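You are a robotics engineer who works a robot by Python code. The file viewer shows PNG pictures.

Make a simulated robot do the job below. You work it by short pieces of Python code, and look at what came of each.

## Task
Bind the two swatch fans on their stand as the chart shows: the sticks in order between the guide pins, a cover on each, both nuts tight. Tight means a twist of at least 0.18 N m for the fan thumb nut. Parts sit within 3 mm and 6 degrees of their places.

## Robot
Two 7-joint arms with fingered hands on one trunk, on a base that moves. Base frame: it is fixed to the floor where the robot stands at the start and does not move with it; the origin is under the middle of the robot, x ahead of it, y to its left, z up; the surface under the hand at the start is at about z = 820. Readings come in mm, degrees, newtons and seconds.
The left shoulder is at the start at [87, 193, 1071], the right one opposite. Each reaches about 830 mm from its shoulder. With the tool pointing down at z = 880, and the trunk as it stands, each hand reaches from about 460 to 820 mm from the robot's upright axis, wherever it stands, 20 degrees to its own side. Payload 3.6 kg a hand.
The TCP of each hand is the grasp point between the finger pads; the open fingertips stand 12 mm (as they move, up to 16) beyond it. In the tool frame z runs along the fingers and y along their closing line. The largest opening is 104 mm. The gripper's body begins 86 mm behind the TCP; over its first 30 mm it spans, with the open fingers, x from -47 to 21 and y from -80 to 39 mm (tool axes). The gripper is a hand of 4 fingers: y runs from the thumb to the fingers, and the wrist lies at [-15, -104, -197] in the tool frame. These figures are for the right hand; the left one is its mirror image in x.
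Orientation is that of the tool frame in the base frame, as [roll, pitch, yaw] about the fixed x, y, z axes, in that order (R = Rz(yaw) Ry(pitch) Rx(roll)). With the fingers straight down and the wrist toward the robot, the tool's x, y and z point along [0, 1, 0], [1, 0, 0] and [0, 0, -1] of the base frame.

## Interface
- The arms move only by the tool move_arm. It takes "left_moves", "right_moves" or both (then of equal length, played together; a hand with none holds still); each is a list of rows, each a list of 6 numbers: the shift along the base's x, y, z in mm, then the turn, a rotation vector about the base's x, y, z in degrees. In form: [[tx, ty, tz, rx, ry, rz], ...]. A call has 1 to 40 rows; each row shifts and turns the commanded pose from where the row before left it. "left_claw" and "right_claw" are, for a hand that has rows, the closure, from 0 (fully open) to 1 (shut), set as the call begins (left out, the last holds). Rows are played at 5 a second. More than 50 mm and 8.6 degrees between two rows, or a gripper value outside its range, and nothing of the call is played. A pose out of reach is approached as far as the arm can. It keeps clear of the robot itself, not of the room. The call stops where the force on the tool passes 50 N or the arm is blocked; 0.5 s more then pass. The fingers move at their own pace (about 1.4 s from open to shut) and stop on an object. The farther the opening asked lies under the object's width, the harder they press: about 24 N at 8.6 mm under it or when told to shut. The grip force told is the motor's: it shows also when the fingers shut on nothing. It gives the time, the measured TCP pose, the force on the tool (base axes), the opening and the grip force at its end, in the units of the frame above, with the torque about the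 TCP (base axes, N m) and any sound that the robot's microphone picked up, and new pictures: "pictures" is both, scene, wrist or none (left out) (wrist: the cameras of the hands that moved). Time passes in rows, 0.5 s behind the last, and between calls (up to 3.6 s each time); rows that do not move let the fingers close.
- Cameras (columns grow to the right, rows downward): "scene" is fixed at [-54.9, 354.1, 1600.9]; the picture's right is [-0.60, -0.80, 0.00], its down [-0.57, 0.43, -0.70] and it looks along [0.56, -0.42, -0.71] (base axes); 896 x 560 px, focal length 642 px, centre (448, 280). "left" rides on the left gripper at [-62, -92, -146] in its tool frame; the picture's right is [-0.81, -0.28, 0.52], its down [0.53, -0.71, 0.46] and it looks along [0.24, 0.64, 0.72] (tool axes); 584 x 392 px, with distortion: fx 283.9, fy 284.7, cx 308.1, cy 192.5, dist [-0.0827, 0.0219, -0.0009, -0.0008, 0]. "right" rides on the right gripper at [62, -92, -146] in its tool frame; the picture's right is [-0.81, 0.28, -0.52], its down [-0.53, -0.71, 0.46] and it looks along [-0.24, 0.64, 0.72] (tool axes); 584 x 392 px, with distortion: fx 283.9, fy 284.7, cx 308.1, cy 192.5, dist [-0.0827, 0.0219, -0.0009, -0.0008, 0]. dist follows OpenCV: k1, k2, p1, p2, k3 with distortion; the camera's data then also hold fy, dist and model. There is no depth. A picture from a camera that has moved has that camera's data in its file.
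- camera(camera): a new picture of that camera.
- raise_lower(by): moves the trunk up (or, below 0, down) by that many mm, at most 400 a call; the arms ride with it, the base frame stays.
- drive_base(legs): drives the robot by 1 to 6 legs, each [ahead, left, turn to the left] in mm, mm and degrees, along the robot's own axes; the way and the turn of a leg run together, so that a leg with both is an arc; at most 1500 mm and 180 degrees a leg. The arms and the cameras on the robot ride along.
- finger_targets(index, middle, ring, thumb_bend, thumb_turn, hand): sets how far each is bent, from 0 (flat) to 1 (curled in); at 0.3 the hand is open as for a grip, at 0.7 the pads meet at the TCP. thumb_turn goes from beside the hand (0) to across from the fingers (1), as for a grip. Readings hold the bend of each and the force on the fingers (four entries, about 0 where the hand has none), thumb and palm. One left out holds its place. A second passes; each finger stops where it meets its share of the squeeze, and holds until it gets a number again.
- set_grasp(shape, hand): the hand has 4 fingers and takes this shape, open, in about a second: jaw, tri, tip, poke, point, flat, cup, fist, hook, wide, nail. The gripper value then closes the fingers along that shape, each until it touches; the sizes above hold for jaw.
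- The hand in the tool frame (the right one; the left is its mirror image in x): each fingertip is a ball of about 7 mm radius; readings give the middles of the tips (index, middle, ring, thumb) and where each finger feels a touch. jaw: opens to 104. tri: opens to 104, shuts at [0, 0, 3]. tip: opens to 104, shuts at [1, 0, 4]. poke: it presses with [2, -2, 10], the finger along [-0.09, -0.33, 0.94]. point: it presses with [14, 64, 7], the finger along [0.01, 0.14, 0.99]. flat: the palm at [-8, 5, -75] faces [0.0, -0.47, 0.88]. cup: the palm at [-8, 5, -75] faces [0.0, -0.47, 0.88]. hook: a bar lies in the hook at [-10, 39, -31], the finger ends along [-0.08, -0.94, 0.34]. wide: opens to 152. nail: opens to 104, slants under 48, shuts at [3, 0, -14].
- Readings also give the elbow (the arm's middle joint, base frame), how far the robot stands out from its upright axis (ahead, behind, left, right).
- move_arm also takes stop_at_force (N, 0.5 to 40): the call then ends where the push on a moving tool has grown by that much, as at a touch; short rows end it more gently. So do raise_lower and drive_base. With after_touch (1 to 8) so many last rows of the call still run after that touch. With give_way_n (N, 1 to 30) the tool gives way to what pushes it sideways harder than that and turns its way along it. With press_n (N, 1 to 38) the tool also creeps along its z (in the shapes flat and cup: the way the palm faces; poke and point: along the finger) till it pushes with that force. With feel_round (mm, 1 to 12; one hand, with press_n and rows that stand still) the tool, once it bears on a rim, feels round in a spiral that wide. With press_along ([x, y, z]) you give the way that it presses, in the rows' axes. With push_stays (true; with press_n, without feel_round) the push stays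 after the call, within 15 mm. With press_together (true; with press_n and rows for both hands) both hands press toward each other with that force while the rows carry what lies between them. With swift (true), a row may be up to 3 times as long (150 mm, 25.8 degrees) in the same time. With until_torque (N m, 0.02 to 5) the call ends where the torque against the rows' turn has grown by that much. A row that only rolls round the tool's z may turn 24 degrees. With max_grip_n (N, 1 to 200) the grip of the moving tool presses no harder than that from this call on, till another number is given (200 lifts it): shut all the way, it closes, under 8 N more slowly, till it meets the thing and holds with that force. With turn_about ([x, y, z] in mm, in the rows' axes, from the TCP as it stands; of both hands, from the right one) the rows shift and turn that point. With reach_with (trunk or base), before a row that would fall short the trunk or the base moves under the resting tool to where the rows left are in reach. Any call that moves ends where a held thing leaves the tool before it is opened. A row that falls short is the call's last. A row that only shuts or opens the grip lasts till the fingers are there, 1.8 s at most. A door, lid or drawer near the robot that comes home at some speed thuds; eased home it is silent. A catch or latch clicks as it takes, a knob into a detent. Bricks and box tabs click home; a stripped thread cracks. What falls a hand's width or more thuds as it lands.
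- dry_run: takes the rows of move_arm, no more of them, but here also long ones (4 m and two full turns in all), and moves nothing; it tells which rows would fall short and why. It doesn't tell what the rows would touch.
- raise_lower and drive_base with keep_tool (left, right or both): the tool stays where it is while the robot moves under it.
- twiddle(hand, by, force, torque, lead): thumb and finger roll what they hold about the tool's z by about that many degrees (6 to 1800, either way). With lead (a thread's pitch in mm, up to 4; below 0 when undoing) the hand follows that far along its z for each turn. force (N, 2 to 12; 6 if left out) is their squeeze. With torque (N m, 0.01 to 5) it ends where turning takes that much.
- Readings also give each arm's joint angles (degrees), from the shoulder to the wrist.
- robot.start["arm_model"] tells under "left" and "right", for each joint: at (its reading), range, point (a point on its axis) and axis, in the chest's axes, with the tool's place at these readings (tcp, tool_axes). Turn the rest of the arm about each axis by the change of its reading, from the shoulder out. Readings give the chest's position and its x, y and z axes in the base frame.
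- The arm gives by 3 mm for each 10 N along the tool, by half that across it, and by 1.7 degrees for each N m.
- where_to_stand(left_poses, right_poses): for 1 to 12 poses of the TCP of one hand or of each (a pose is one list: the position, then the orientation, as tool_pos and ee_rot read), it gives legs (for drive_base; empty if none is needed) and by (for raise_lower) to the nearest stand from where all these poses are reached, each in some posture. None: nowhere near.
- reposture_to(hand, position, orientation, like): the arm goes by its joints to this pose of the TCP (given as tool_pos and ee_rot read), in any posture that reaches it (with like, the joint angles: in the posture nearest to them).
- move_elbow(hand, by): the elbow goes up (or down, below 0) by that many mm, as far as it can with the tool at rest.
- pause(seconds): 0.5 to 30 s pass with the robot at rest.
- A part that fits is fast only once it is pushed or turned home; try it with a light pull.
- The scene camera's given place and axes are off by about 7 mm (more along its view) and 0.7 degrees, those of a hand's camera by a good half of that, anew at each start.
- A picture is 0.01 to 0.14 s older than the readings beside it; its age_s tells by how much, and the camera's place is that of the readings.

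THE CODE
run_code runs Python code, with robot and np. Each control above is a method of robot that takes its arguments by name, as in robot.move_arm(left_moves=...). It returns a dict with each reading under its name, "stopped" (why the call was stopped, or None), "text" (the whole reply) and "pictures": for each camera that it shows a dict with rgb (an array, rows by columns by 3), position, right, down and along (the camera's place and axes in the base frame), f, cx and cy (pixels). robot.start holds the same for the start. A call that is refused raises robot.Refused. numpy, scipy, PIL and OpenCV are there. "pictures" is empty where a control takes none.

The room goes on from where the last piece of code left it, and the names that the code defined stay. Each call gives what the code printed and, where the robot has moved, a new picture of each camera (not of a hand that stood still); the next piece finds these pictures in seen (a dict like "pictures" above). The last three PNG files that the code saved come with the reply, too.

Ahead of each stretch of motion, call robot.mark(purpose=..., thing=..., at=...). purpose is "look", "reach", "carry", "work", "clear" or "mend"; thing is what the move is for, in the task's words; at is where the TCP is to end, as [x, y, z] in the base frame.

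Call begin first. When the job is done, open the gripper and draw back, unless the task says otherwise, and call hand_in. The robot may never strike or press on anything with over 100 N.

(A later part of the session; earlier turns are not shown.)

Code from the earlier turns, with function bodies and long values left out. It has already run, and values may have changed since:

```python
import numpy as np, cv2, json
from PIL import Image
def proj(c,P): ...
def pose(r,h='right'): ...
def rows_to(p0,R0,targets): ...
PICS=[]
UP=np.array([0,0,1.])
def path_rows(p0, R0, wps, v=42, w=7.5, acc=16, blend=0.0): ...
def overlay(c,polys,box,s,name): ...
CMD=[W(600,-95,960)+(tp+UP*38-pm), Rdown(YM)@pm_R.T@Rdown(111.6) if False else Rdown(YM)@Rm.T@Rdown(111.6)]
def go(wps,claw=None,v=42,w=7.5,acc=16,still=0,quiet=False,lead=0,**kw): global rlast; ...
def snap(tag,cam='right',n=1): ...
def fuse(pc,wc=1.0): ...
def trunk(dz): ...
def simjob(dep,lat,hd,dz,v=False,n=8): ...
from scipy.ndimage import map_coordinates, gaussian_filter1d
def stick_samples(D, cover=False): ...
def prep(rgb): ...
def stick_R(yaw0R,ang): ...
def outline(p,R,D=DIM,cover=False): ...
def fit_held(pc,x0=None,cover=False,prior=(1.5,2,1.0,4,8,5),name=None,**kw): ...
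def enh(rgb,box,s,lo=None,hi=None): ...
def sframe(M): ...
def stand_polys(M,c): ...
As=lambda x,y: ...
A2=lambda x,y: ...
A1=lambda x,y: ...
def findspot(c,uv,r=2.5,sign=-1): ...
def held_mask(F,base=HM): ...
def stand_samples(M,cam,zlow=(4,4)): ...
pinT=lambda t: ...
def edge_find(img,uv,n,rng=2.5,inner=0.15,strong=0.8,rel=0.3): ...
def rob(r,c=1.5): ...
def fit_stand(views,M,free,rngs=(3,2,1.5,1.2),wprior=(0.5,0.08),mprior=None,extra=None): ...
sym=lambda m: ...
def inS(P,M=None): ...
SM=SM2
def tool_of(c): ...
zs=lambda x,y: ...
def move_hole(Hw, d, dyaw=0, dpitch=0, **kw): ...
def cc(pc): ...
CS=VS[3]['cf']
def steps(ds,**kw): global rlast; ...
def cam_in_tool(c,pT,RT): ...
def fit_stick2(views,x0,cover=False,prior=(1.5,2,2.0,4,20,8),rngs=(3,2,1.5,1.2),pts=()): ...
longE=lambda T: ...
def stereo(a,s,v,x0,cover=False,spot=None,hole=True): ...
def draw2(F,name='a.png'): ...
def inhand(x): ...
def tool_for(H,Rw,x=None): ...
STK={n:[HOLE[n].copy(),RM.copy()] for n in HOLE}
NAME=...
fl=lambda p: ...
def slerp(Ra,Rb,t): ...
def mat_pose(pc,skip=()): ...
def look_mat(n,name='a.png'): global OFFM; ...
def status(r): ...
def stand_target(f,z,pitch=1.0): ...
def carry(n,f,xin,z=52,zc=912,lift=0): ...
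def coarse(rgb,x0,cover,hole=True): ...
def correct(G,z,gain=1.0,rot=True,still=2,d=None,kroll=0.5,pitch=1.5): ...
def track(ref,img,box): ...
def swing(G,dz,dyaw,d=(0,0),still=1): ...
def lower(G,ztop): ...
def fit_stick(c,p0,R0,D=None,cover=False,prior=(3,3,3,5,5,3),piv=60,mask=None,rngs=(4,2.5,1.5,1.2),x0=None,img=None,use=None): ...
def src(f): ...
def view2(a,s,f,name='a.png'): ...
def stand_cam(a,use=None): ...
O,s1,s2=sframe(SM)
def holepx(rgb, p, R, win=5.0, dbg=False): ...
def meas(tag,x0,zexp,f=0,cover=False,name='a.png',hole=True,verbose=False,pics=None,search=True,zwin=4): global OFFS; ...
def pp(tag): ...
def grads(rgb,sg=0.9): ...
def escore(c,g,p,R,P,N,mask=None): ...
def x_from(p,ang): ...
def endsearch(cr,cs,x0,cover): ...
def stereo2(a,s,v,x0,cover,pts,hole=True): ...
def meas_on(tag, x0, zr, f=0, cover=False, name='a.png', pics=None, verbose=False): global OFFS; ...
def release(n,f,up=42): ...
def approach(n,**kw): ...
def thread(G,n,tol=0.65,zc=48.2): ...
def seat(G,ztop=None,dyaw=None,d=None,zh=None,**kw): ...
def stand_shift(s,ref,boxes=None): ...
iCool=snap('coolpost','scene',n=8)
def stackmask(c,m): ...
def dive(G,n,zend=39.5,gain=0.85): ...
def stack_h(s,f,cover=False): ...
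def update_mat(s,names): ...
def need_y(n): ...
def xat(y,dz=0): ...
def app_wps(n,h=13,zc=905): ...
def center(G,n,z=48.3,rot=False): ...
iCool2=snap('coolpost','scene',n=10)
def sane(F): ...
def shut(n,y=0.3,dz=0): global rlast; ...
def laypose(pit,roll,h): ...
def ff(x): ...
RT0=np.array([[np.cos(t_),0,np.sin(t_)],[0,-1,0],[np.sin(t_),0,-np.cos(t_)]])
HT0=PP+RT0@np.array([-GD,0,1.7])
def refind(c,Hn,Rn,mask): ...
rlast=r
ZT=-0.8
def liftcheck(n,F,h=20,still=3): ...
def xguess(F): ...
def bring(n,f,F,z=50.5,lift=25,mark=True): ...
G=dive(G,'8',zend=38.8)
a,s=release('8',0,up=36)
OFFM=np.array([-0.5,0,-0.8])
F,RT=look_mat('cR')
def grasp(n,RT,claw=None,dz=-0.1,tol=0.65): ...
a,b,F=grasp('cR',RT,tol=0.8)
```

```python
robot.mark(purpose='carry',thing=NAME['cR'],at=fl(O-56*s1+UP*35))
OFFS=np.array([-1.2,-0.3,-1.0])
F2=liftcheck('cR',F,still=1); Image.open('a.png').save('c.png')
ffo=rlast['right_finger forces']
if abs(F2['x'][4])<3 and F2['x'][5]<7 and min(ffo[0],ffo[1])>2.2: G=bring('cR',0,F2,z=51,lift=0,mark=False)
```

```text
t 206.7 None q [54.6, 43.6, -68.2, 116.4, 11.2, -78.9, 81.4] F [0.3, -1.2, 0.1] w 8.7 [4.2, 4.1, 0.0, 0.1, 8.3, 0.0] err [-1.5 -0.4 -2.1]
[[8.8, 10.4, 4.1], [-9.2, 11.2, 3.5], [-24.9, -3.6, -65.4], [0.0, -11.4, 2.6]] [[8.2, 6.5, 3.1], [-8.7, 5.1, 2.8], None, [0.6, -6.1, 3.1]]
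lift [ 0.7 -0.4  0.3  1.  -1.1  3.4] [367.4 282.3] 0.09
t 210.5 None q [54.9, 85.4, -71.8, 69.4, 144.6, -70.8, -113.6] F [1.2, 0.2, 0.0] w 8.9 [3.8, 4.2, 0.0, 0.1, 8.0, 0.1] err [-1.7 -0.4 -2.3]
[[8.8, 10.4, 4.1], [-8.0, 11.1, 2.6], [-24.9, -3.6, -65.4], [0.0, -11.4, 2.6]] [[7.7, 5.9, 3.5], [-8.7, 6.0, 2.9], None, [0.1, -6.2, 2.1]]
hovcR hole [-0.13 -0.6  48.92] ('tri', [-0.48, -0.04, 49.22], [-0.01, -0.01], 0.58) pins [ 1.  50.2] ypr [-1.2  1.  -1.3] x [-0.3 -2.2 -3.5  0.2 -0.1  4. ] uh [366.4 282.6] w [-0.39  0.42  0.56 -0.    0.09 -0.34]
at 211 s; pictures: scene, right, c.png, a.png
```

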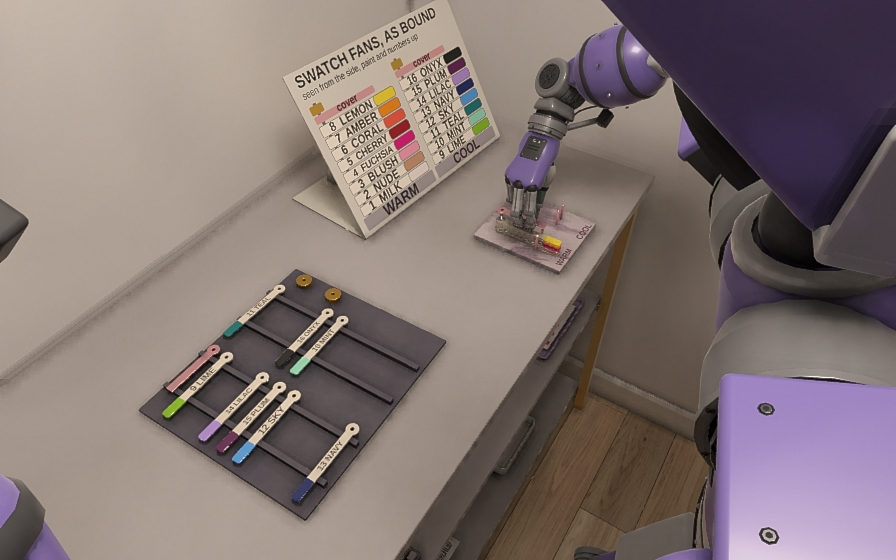

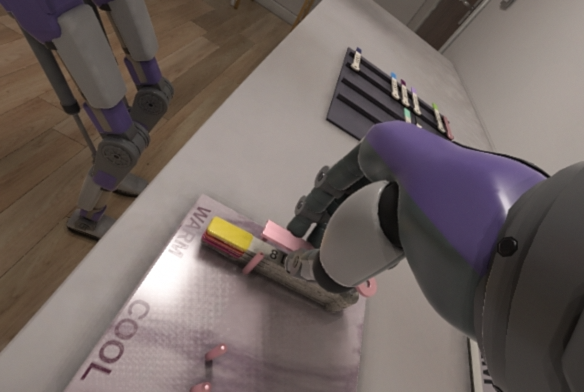

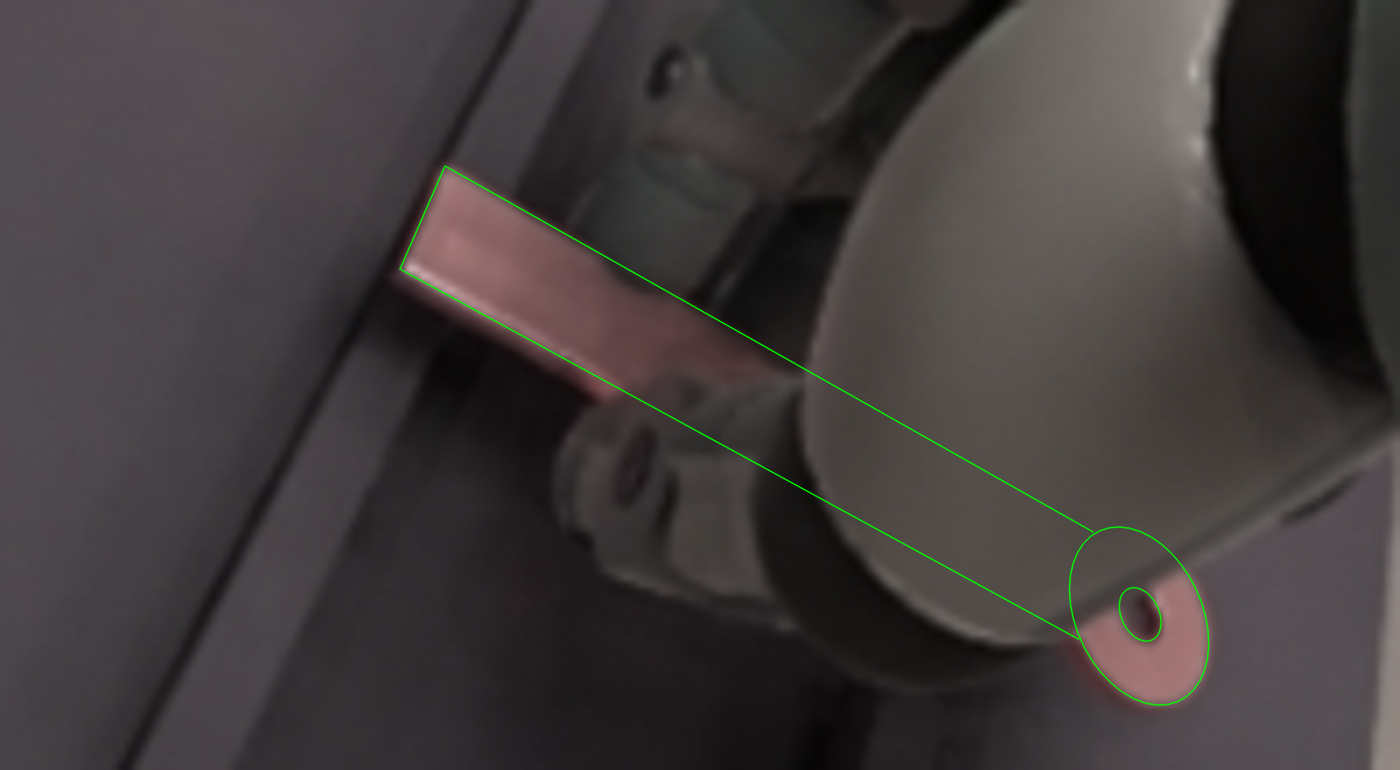

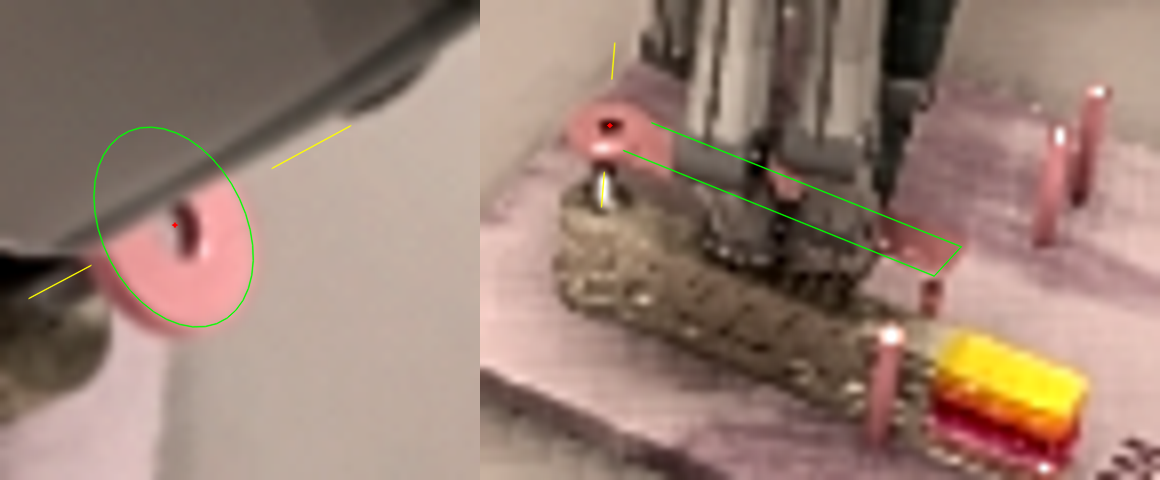

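```python
G0=G; G=dive(G,'cR',zend=39.5)
```

```text
t 211.8 None F [-0.3, 0.1, -0.2] err [-0.8  0.8 -1.5] w 9.0 [3.8, 4.3, 0.0, 0.0, 8.1, 0.1]
thrcR z 40.0 hole [ 0.58  0.9  40.19] pins [ 2. 40.] ypr [-0.8 -0.1  0.1] x [ 0.  -1.6 -2.7  0.2  1.   5.3] uh [367.6 282.4] w [ 0.08  0.9  -0.44 -0.01  0.    0.13]
  pitch change 1.1
at 212 s; pictures: scene, right, a.png
```

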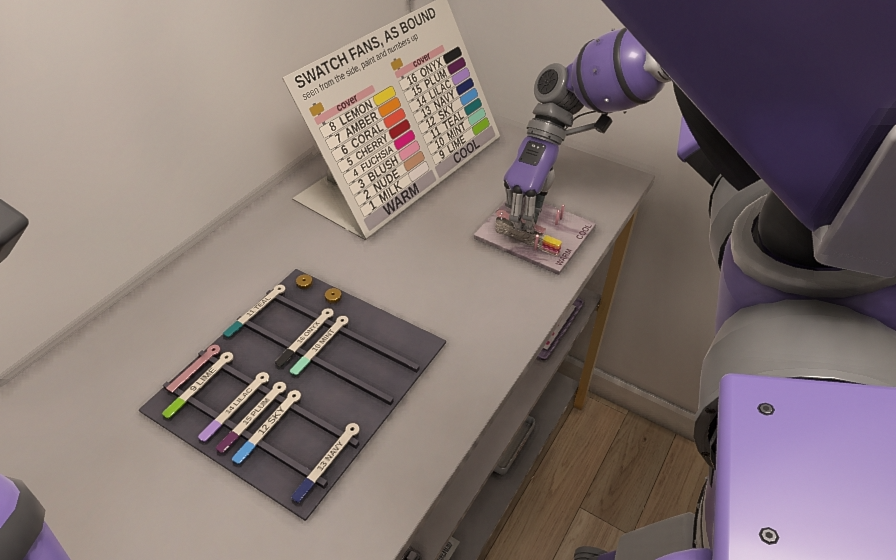

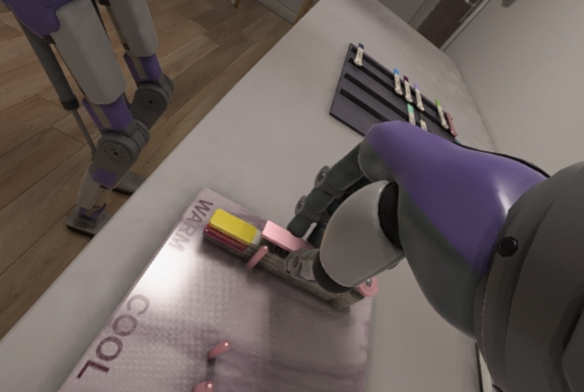

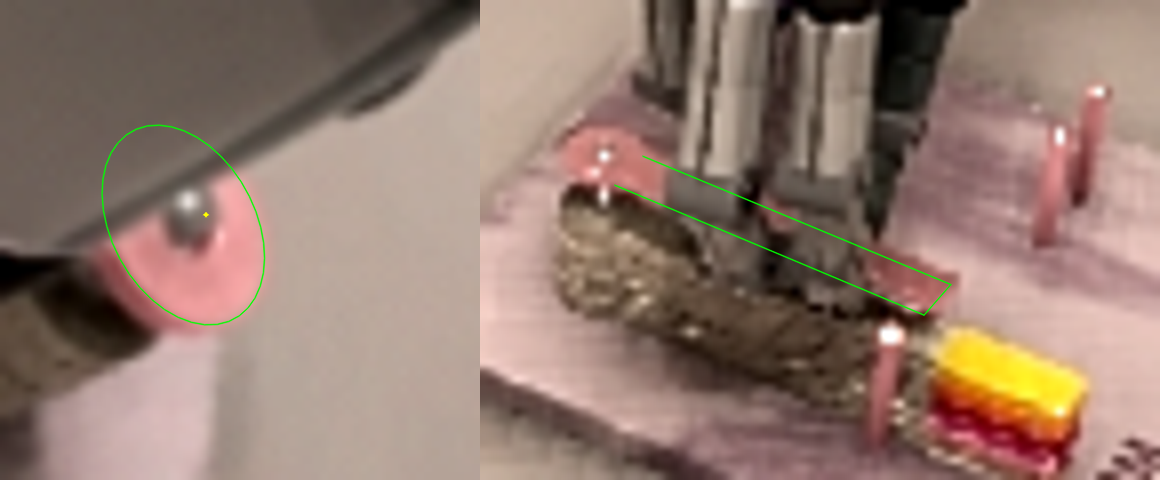

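```python
a,s=seat(G,ztop=30.6,zh=41.2,dyaw=0.85,d=(-0.2,-0.3))
```

```text
STOPPED stopped in row 5 (right hand): the force on the tool changed by as much as was asked; the commanded pose now lies on the row's line, as far along as the tool got
t 213.3 stopped in row 5 (right hand): the force on the tool changed by as much as was asked; the commanded pose now lies on the row's line, as far along as the tool got q [53.9, 82.8, -71.7, 66.1, 144.3, -71.2, -115.6] F [-1.6, 1.4, -1.2] w 9.3 [4.7, 4.6, 0.0, 0.1, 7.6, 0.0] err [0. 0. 0.]
  dyaw 0.85 dz 10.5 [[8.8, 10.4, 4.1], [-8.0, 11.1, 2.6], [-24.9, -3.6, -65.4], [-0.1, -10.6, 1.9]] [[7.3, 6.0, 4.3], [-7.8, 5.6, 2.3], None, [0.1, -6.1, 3.4]]
at 213 s; pictures: scene, right, a.png
```

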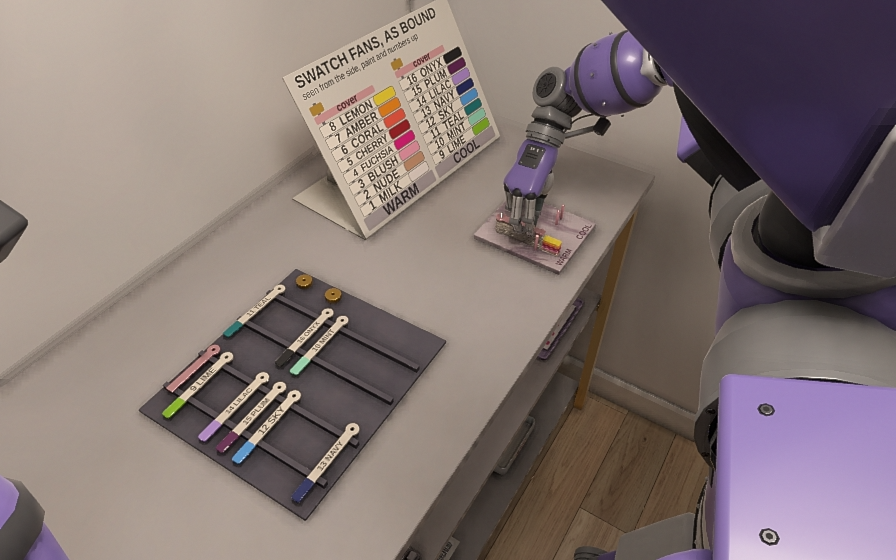

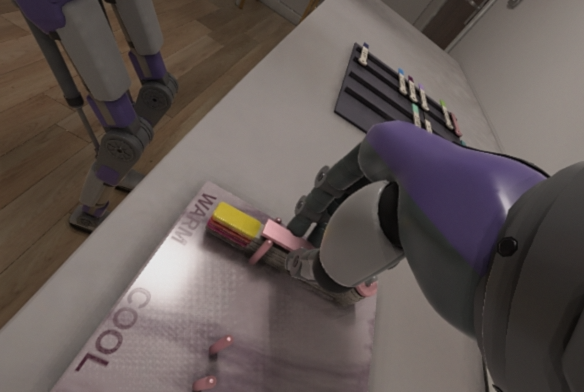

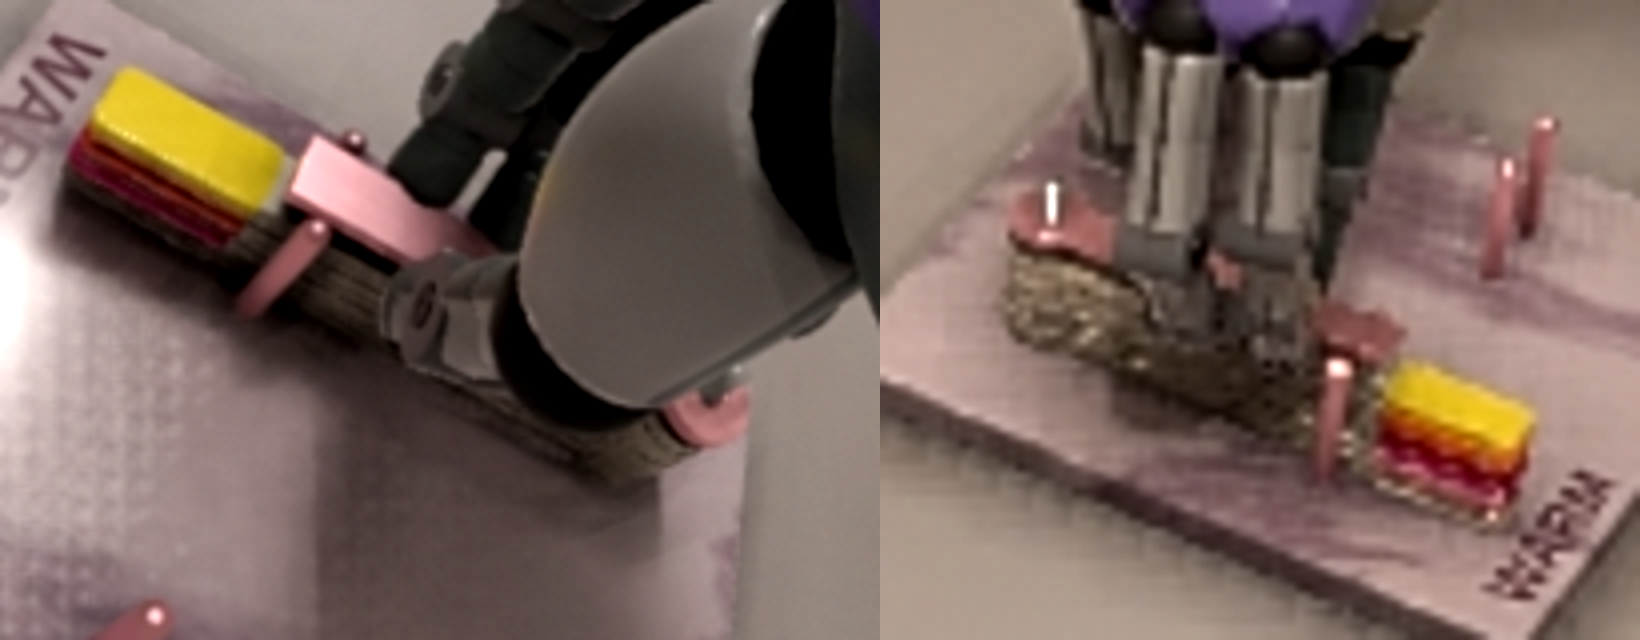

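```python
G=meas_on('midcR',G['x'],(28,40),0,cover=True); draw2(G,'b.png')
pT,RT=tool_of(G['v']['cf']); print([inS(pT+RT@np.array(t)) for t in rlast['right_fingertips']], OFFS, inS(pose(rlast)[0]),rlast['right_wrist_torque'])
```

```text
midcR z 32.25 hole [-0.01 -1.06 34.19] pins [-0.2 35.4] ypr [-0.7  0.9  0.3] x [ 0.3 -1.9 -2.  -0.4  0.   5.5] uh [366.9 282.8] w [-0.45 -0.36  0.76  0.03 -0.02 -0.14]
[array([-64.19,   8.62,  35.86]), array([-47.32,   9.16,  36.28]), array([-26.02, -11.74, 101.36]), array([-55.3 , -12.5 ,  35.52])] [-0.28340686 -2.87647213  1.58970215] [-53.91   0.46  36.8 ] [0.0, -0.02, 0.01]
at 213 s; pictures: a.png, b.png
```

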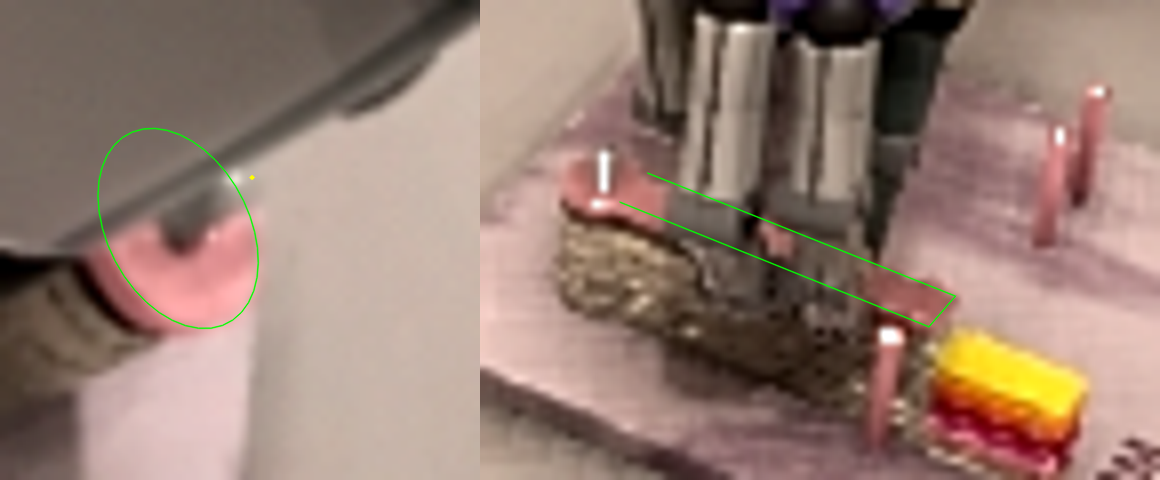

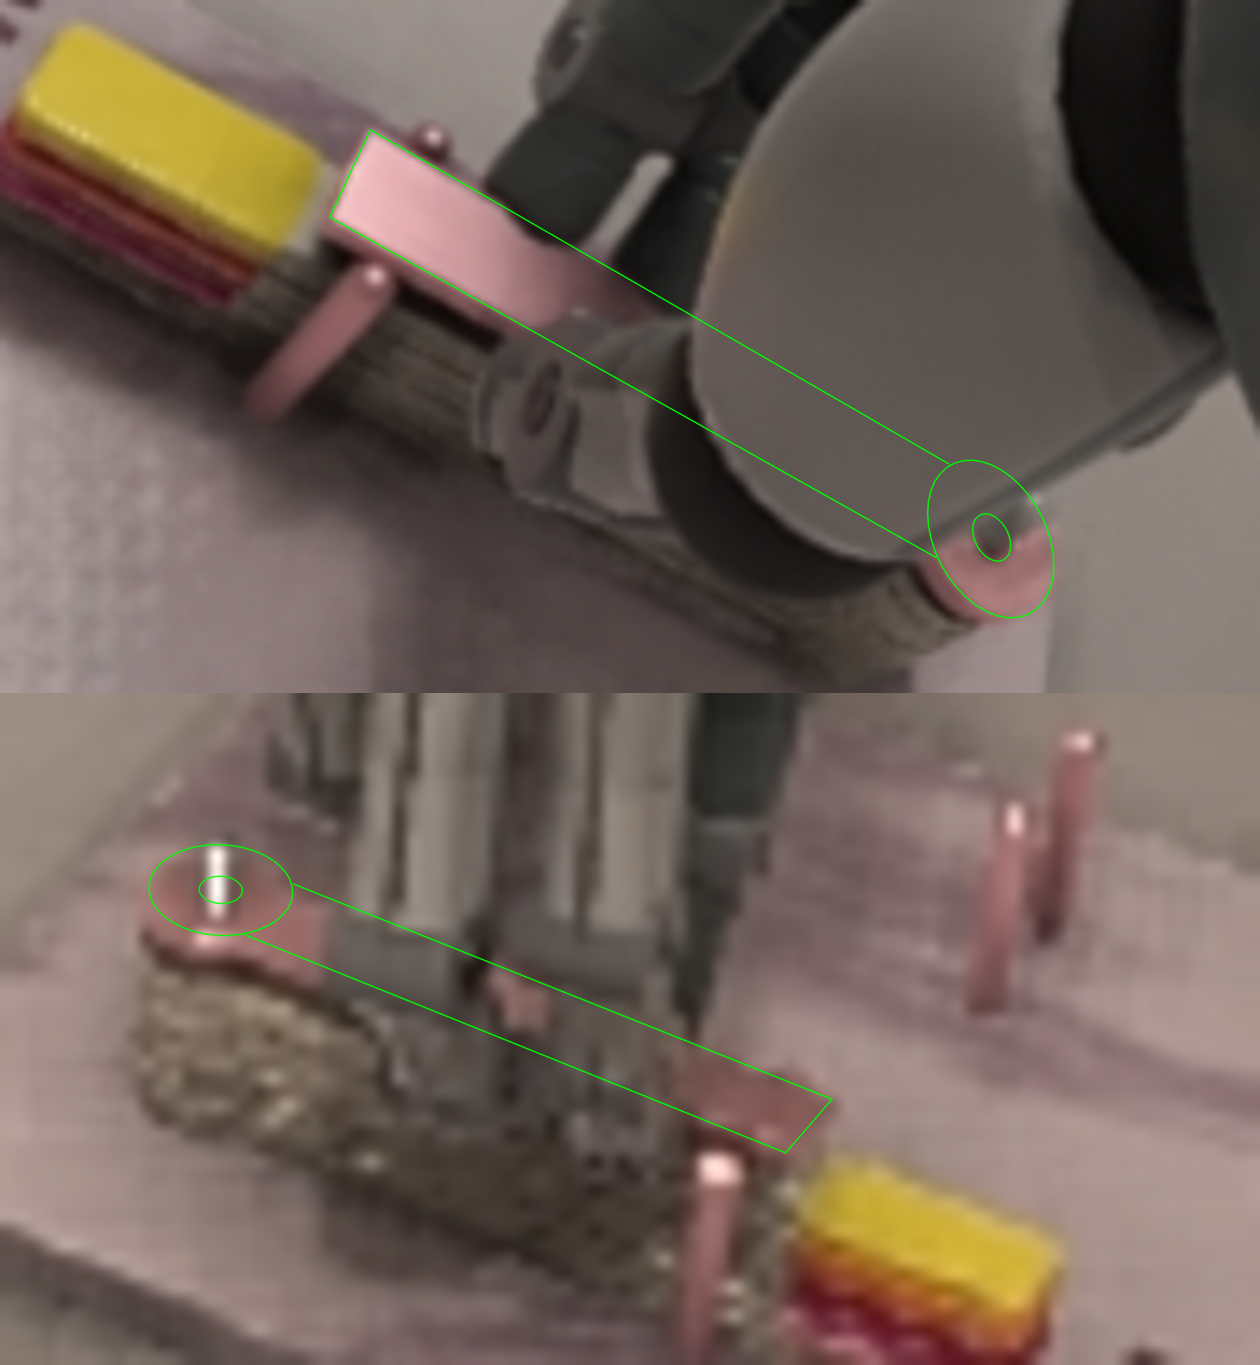

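```python
steps([[0,0.35,-1.2],[0,0.1,-1.6],[0,0,-1.2]])
a=snap('down',n=2); s=snap('down','scene',n=3); view2(a,s,0)
```

```text
t 214.1 None F [-0.5, 1.1, 1.4] err [-0.7 -2.2  2.5] w 9.3 [4.6, 4.5, 0.0, 0.1, 8.0, 0.0]
at 214 s; pictures: scene, right, a.png
```

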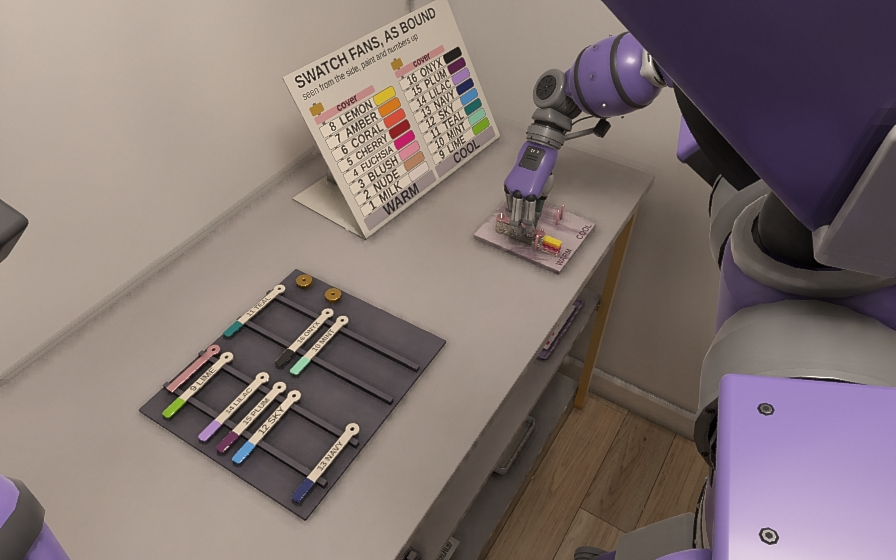

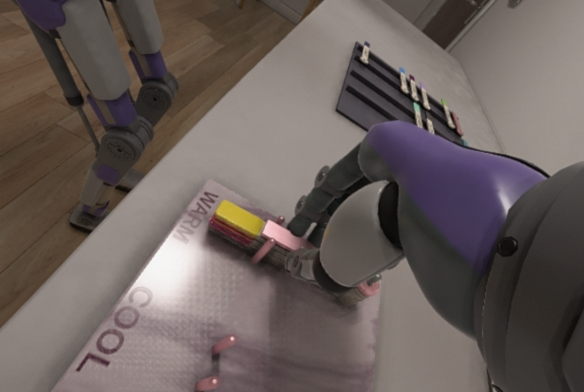

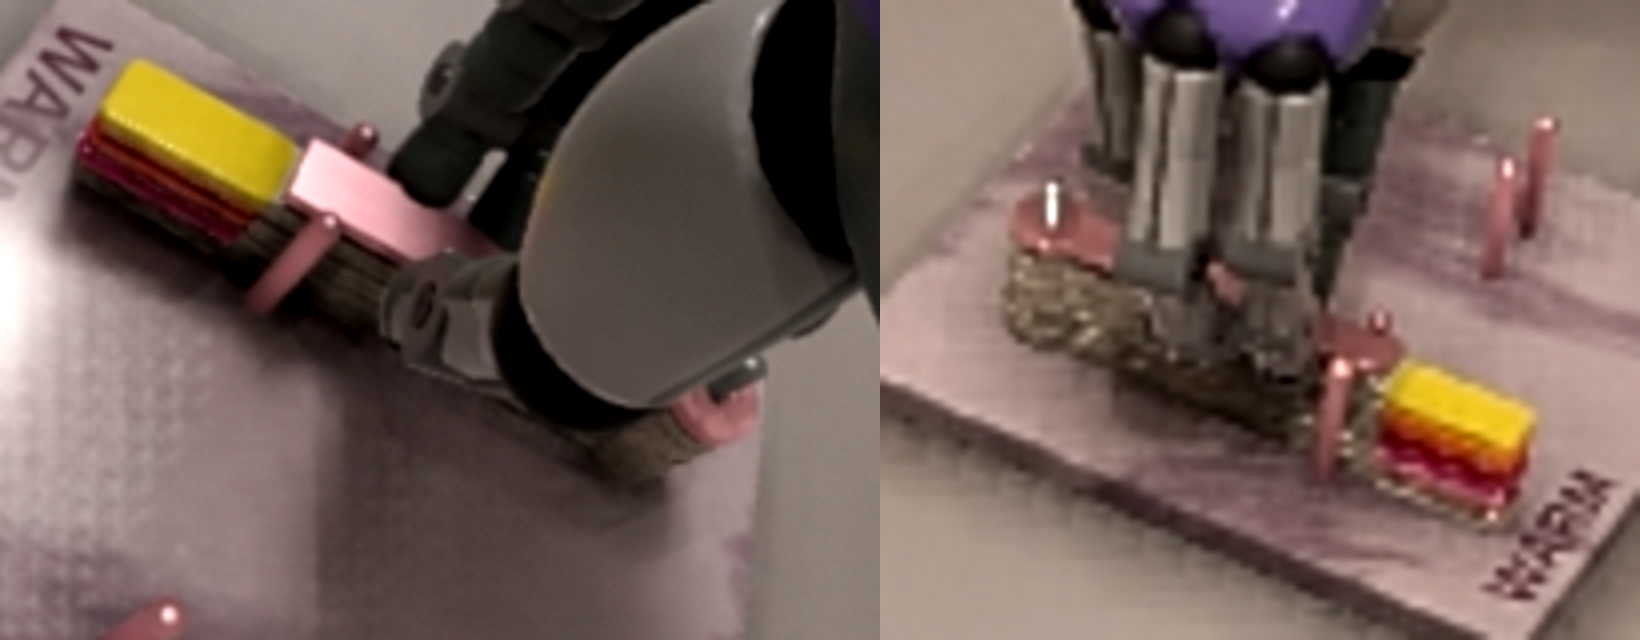

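```python
a,s=release('cR',0,up=34)
print(stack_h(s,0,True)[1:])
cs=dict(CS); cs['rgb']=np.clip((iCool2['c']['rgb']-60.)*2.0,0,255).astype(np.uint8); ims=[]
for f in (0,1):
    Of=O-f*SM['sp']*s2; u=np.round(proj(CS,Of+UP*22)).astype(int); box=(u[0]-9,u[1]-14,u[0]+9,u[1]+14)
    ims+=[overlay(cs,[(np.array([Of+UP*z for z in (0,44)]),(0,255,0))],box,24,None),overlay(cs,[],box,24,None)]
    g=iCool2['c']['rgb'].astype(float).mean(2); out=[]
    for z in range(18,46,3):
        q=proj(CS,Of+UP*z); y=int(round(q[1])); xs_=np.arange(int(round(q[0]))-2,int(round(q[0]))+3); w=np.clip(g[y,xs_]-170,0,None)
        if w.sum()>20: out.append((z,round(float((w*xs_).sum()/w.sum()-q[0]),2),int(g[y,xs_].max())))
    print(f,out)
Image.fromarray(np.hstack(ims)).save('a.png')
```

```text
t 215.9 None q [54.8, 86.7, -70.0, 70.8, 143.6, -72.1, -112.5] F [0.4, -0.4, -0.8] w 15.9 [0.0, 0.0, 0.0, 0.0, 0.1, 0.0] err [-1.2 -2.5  0.9]
(array([ 0.18,  0.31, 29.37]), array([-99.79,   0.86,  26.98]))
0 [(18, 0.06, 186), (21, -0.13, 183), (27, 0.24, 198), (30, 0.0, 245), (33, 0.07, 249), (36, -0.03, 249), (39, -0.14, 249)]
1 [(30, 0.8, 224), (33, 0.66, 221), (36, 0.52, 250), (39, 0.37, 250), (42, 0.23, 245)]
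at 216 s; pictures: scene, right, c.png, a.png
```

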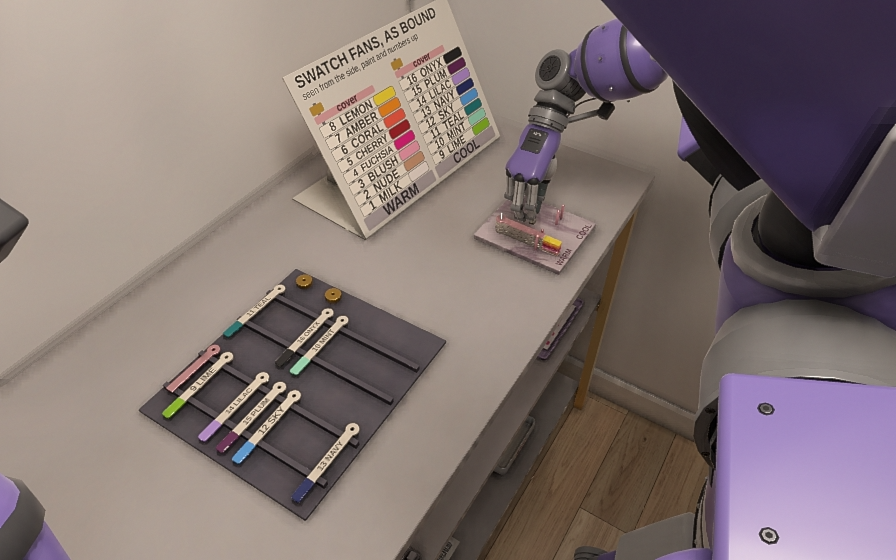

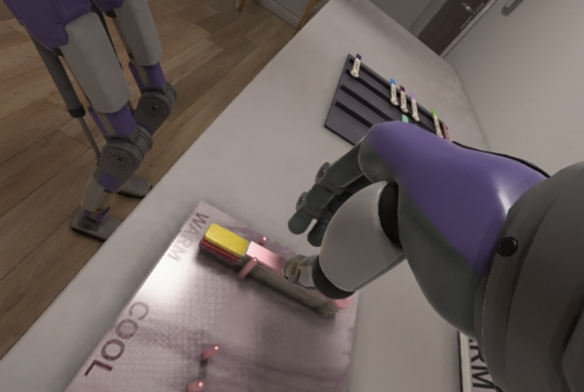

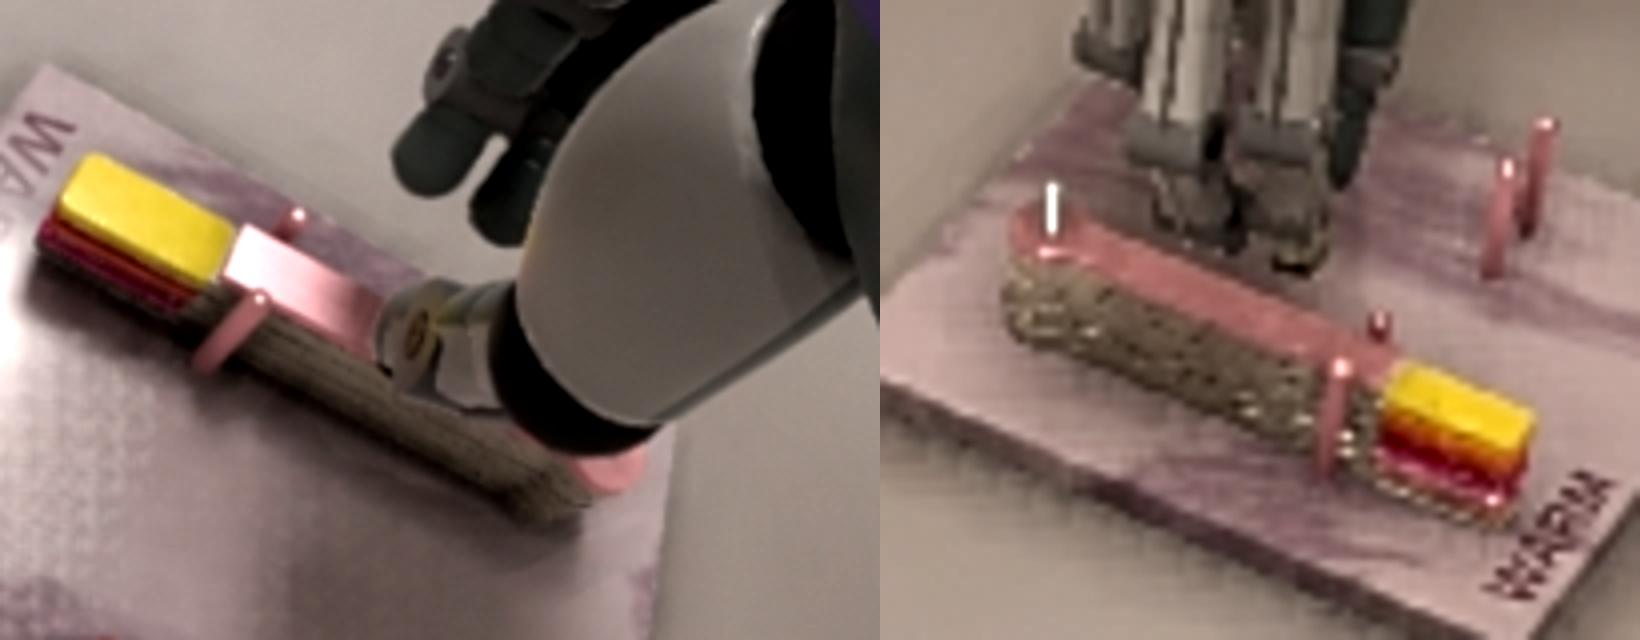

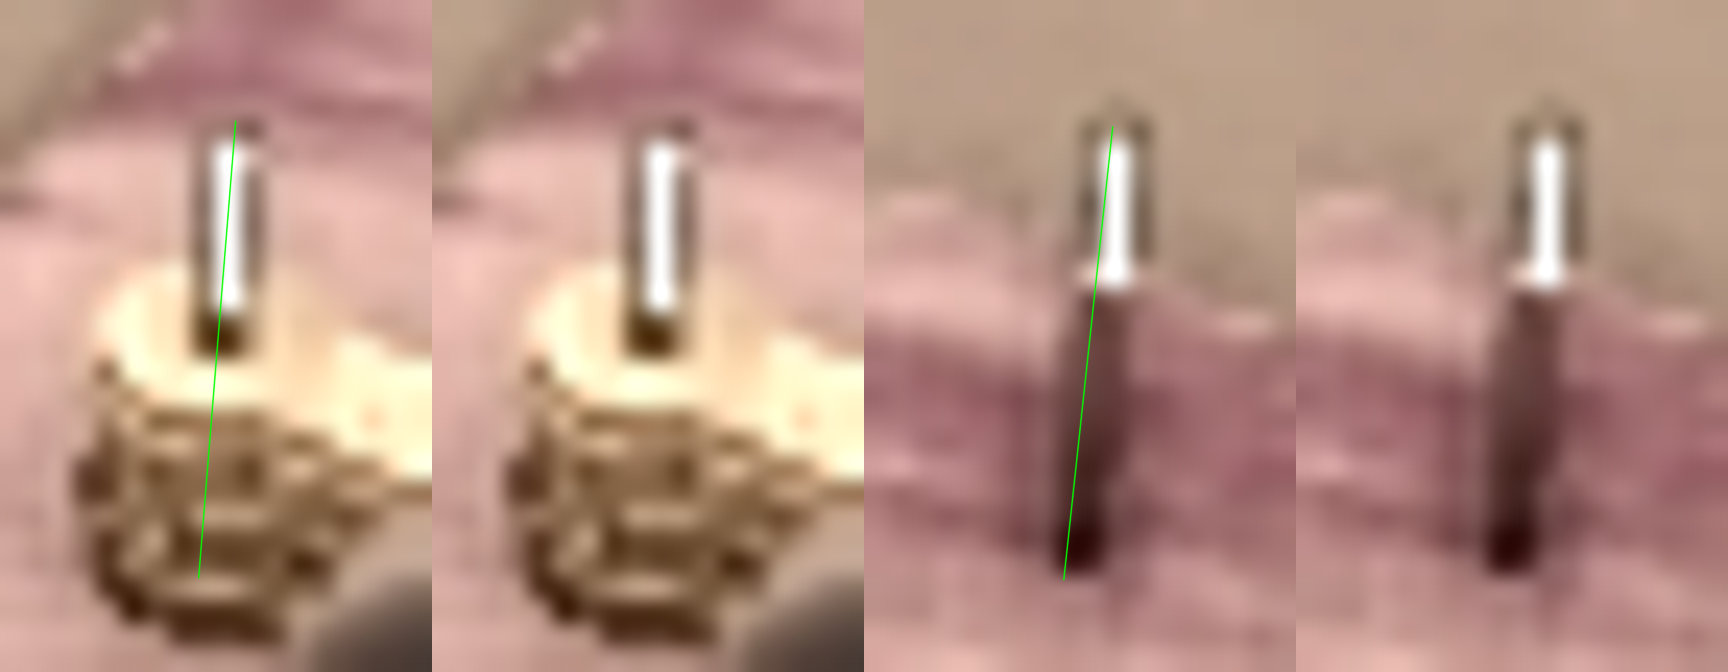

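```python
def axis_off(c,base,zs,r=2.2):
    g=c['rgb'].astype(np.float32); out=[]
    for z in zs:
        q=proj(c,base+UP*z); t=np.arange(-4,4.01,0.1)
        pr=np.stack([map_coordinates(g[...,k],[np.full_like(t,q[1]),q[0]+t],order=1) for k in range(3)],-1); out.append(pr)
    pr=np.mean(out,0); bg=np.linspace(pr[:8].mean(0),pr[-8:].mean(0),len(t)); d=np.linalg.norm(pr-bg,axis=1); d=np.minimum(d,np.percentile(d,72)); d=np.clip(d-0.25*d.max(),0,None)
    return round(float((d*t).sum()/d.sum()),2)
early=[p for p in PICS if p['cam']=='scene'][:3]
for nm,pc in [('iCool',iCool),('iCool2',iCool2)]+[(p['tag'],p) for p in early]+[(p['tag'],p) for p in PICS if p['cam']=='scene' and p['tag'] in('drop8',)]:
    cs=dict(CS); cs['rgb']=pc['c']['rgb']; o=[]
    for f in (0,1):
        Of=O-f*SM['sp']*s2; o.append(('post%d'%f,axis_off(cs,Of,np.arange(3,24,1.)),axis_off(cs,Of,np.arange(30,42,1.))))
        for sg in (1,-1): o.append(('pin%d%+d'%(f,sg),axis_off(cs,Of-SM['ag']*s1+sg*SM['sg']*s2,np.arange(4,26,1.))))
    print(nm,o)
J=np.array([proj(CS,O-79*s2+UP*44+d)-proj(CS,O-79*s2+UP*44) for d in (s1,s2,UP)]); print(J)
pc=[p for p in PICS if p['cam']=='scene' and p['tag']=='drop8'][0]; cs=dict(CS); cs['rgb']=np.clip((pc['c']['rgb']-50.)*1.8,0,255).astype(np.uint8)
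overlay(cs,stand_polys(SM,cs),(490,180,600,275),14,'a.png');
```

```text
iCool [('post0', -0.19, -0.34), ('pin0+1', 1.16), ('pin0-1', 0.56), ('post1', 0.41, 0.34), ('pin1+1', -0.02), ('pin1-1', 0.27)]
iCool2 [('post0', -0.61, 0.02), ('pin0+1', 0.32), ('pin0-1', -0.53), ('post1', 0.39, 0.34), ('pin1+1', -0.73), ('pin1-1', 1.37)]
turned [('post0', -0.78, -0.6), ('pin0+1', -0.44), ('pin0-1', -0.12), ('post1', 0.05, 0.16), ('pin1+1', 0.52), ('pin1-1', 0.32)]
touch1 [('post0', 0.21, -0.62), ('pin0+1', 0.74), ('pin0-1', -0.26), ('post1', 0.29, 0.28), ('pin1+1', 0.74), ('pin1-1', 0.77)]
stand2 [('post0', 0.28, 0.39), ('pin0+1', 0.22), ('pin0-1', 0.1), ('post1', -0.01, 0.72), ('pin1+1', 0.39), ('pin1-1', -0.27)]
drop8 [('post0', 0.14, -0.33), ('pin0+1', 0.02), ('pin0-1', -0.6), ('post1', 0.25, 0.53), ('pin1+1', 0.46), ('pin1-1', -0.35)]
[[-0.48159629 -0.18367953]
 [-0.26198896  0.27689413]
 [ 0.04765037 -0.44133724]]
at 216 s; pictures: a.png
```

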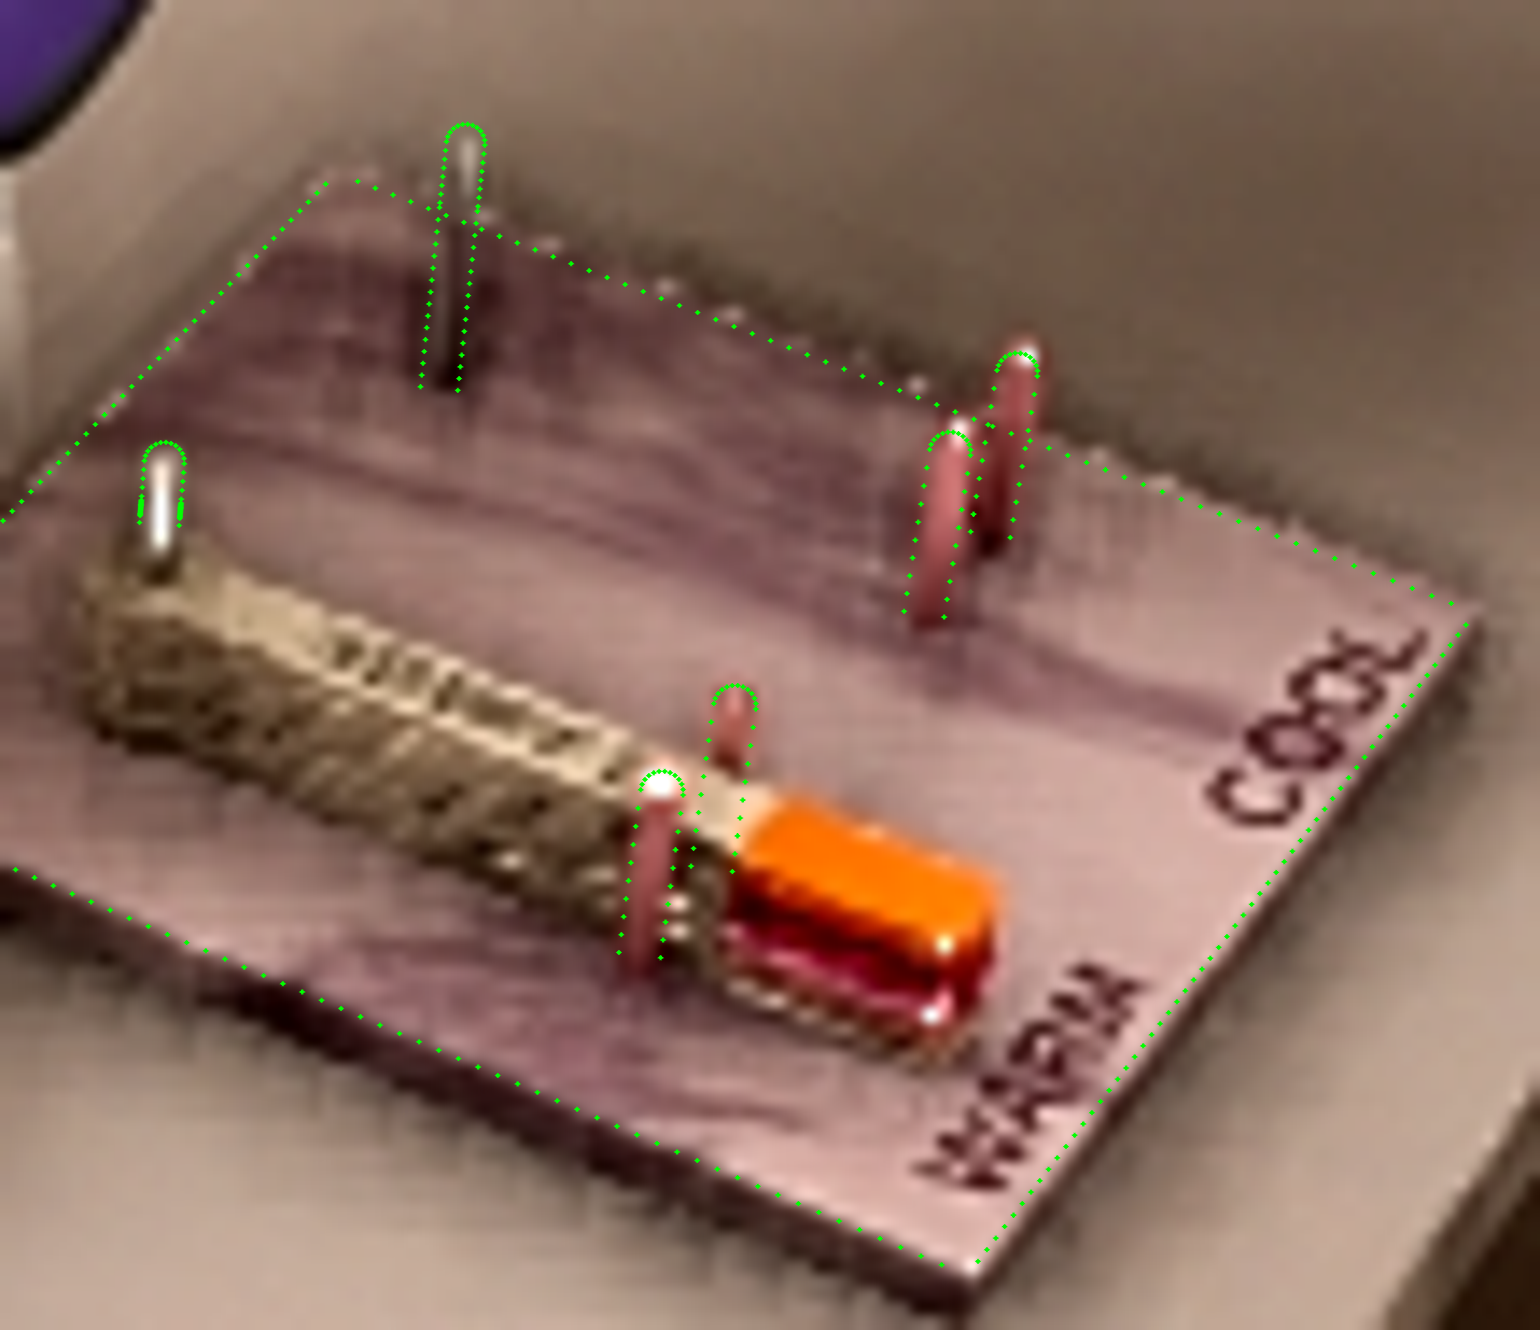

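```python
CS0=dict(CS); CS1=dict(CS); CS1['cx']=CS['cx']+0.42; CS1['cy']=CS['cy']-0.7; print(proj(CS1,O)-proj(CS0,O)); CS=CS1
CMD[0]=CMD[0]+np.array([0.3,-2.5,2.5]); OFFS=np.array([-1.2,-0.2,-1.2]); OFFM=np.array([-0.8,0.3,-0.3])
update_mat(s,['9','cL','14'])
p,wps=app_wps('9'); rows=path_rows(CMD[0],CMD[1],wps); print(len(rows),robot.dry_run(right_moves=rows)['text'],need_y('9'))
p1,R1=wps[-1]; pc_,Rc_=tool_for(*stand_target(1,51),[-.4,-1.2,-1.5,.5,.3,4.5]); pre=pc_+s2*22+UP*14; mid=(p1+pre)/2; mid[2]=912
seq=[wps[0],wps[1],wps[2],(mid,slerp(R1,Rc_,.55)),(pre,Rc_),(pc_,Rc_),(pc_-UP*33,Rc_)]
print(robot.dry_run(right_moves=rows_to(CMD[0],CMD[1],seq))['text'])
```

```text
[ 0.42 -0.7 ]
9 shift [ 0. -0.  0.] yaw -0.0 along m1 665.1
cL shift [ 0.2 -0.1  0. ] yaw -0.3 along m1 692.0
14 shift [0.1 0.  0. ] yaw 0.1 along m1 596.2
17 every row is in reach
right fingertips at the last pose, as now bent (base frame): [[595.0, 333.0, 850.0], [602.0, 317.0, 849.0], [588.0, 289.0, 908.0], [572.0, 313.0, 849.0]] 9.471172972668967
every row is in reach
right fingertips at the last pose, as now bent (base frame): [[563.0, -325.0, 848.0], [579.0, -319.0, 847.0], [608.0, -335.0, 904.0], [581.0, -349.0, 846.0]]
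at 216 s; pictures: scene, a.png
```

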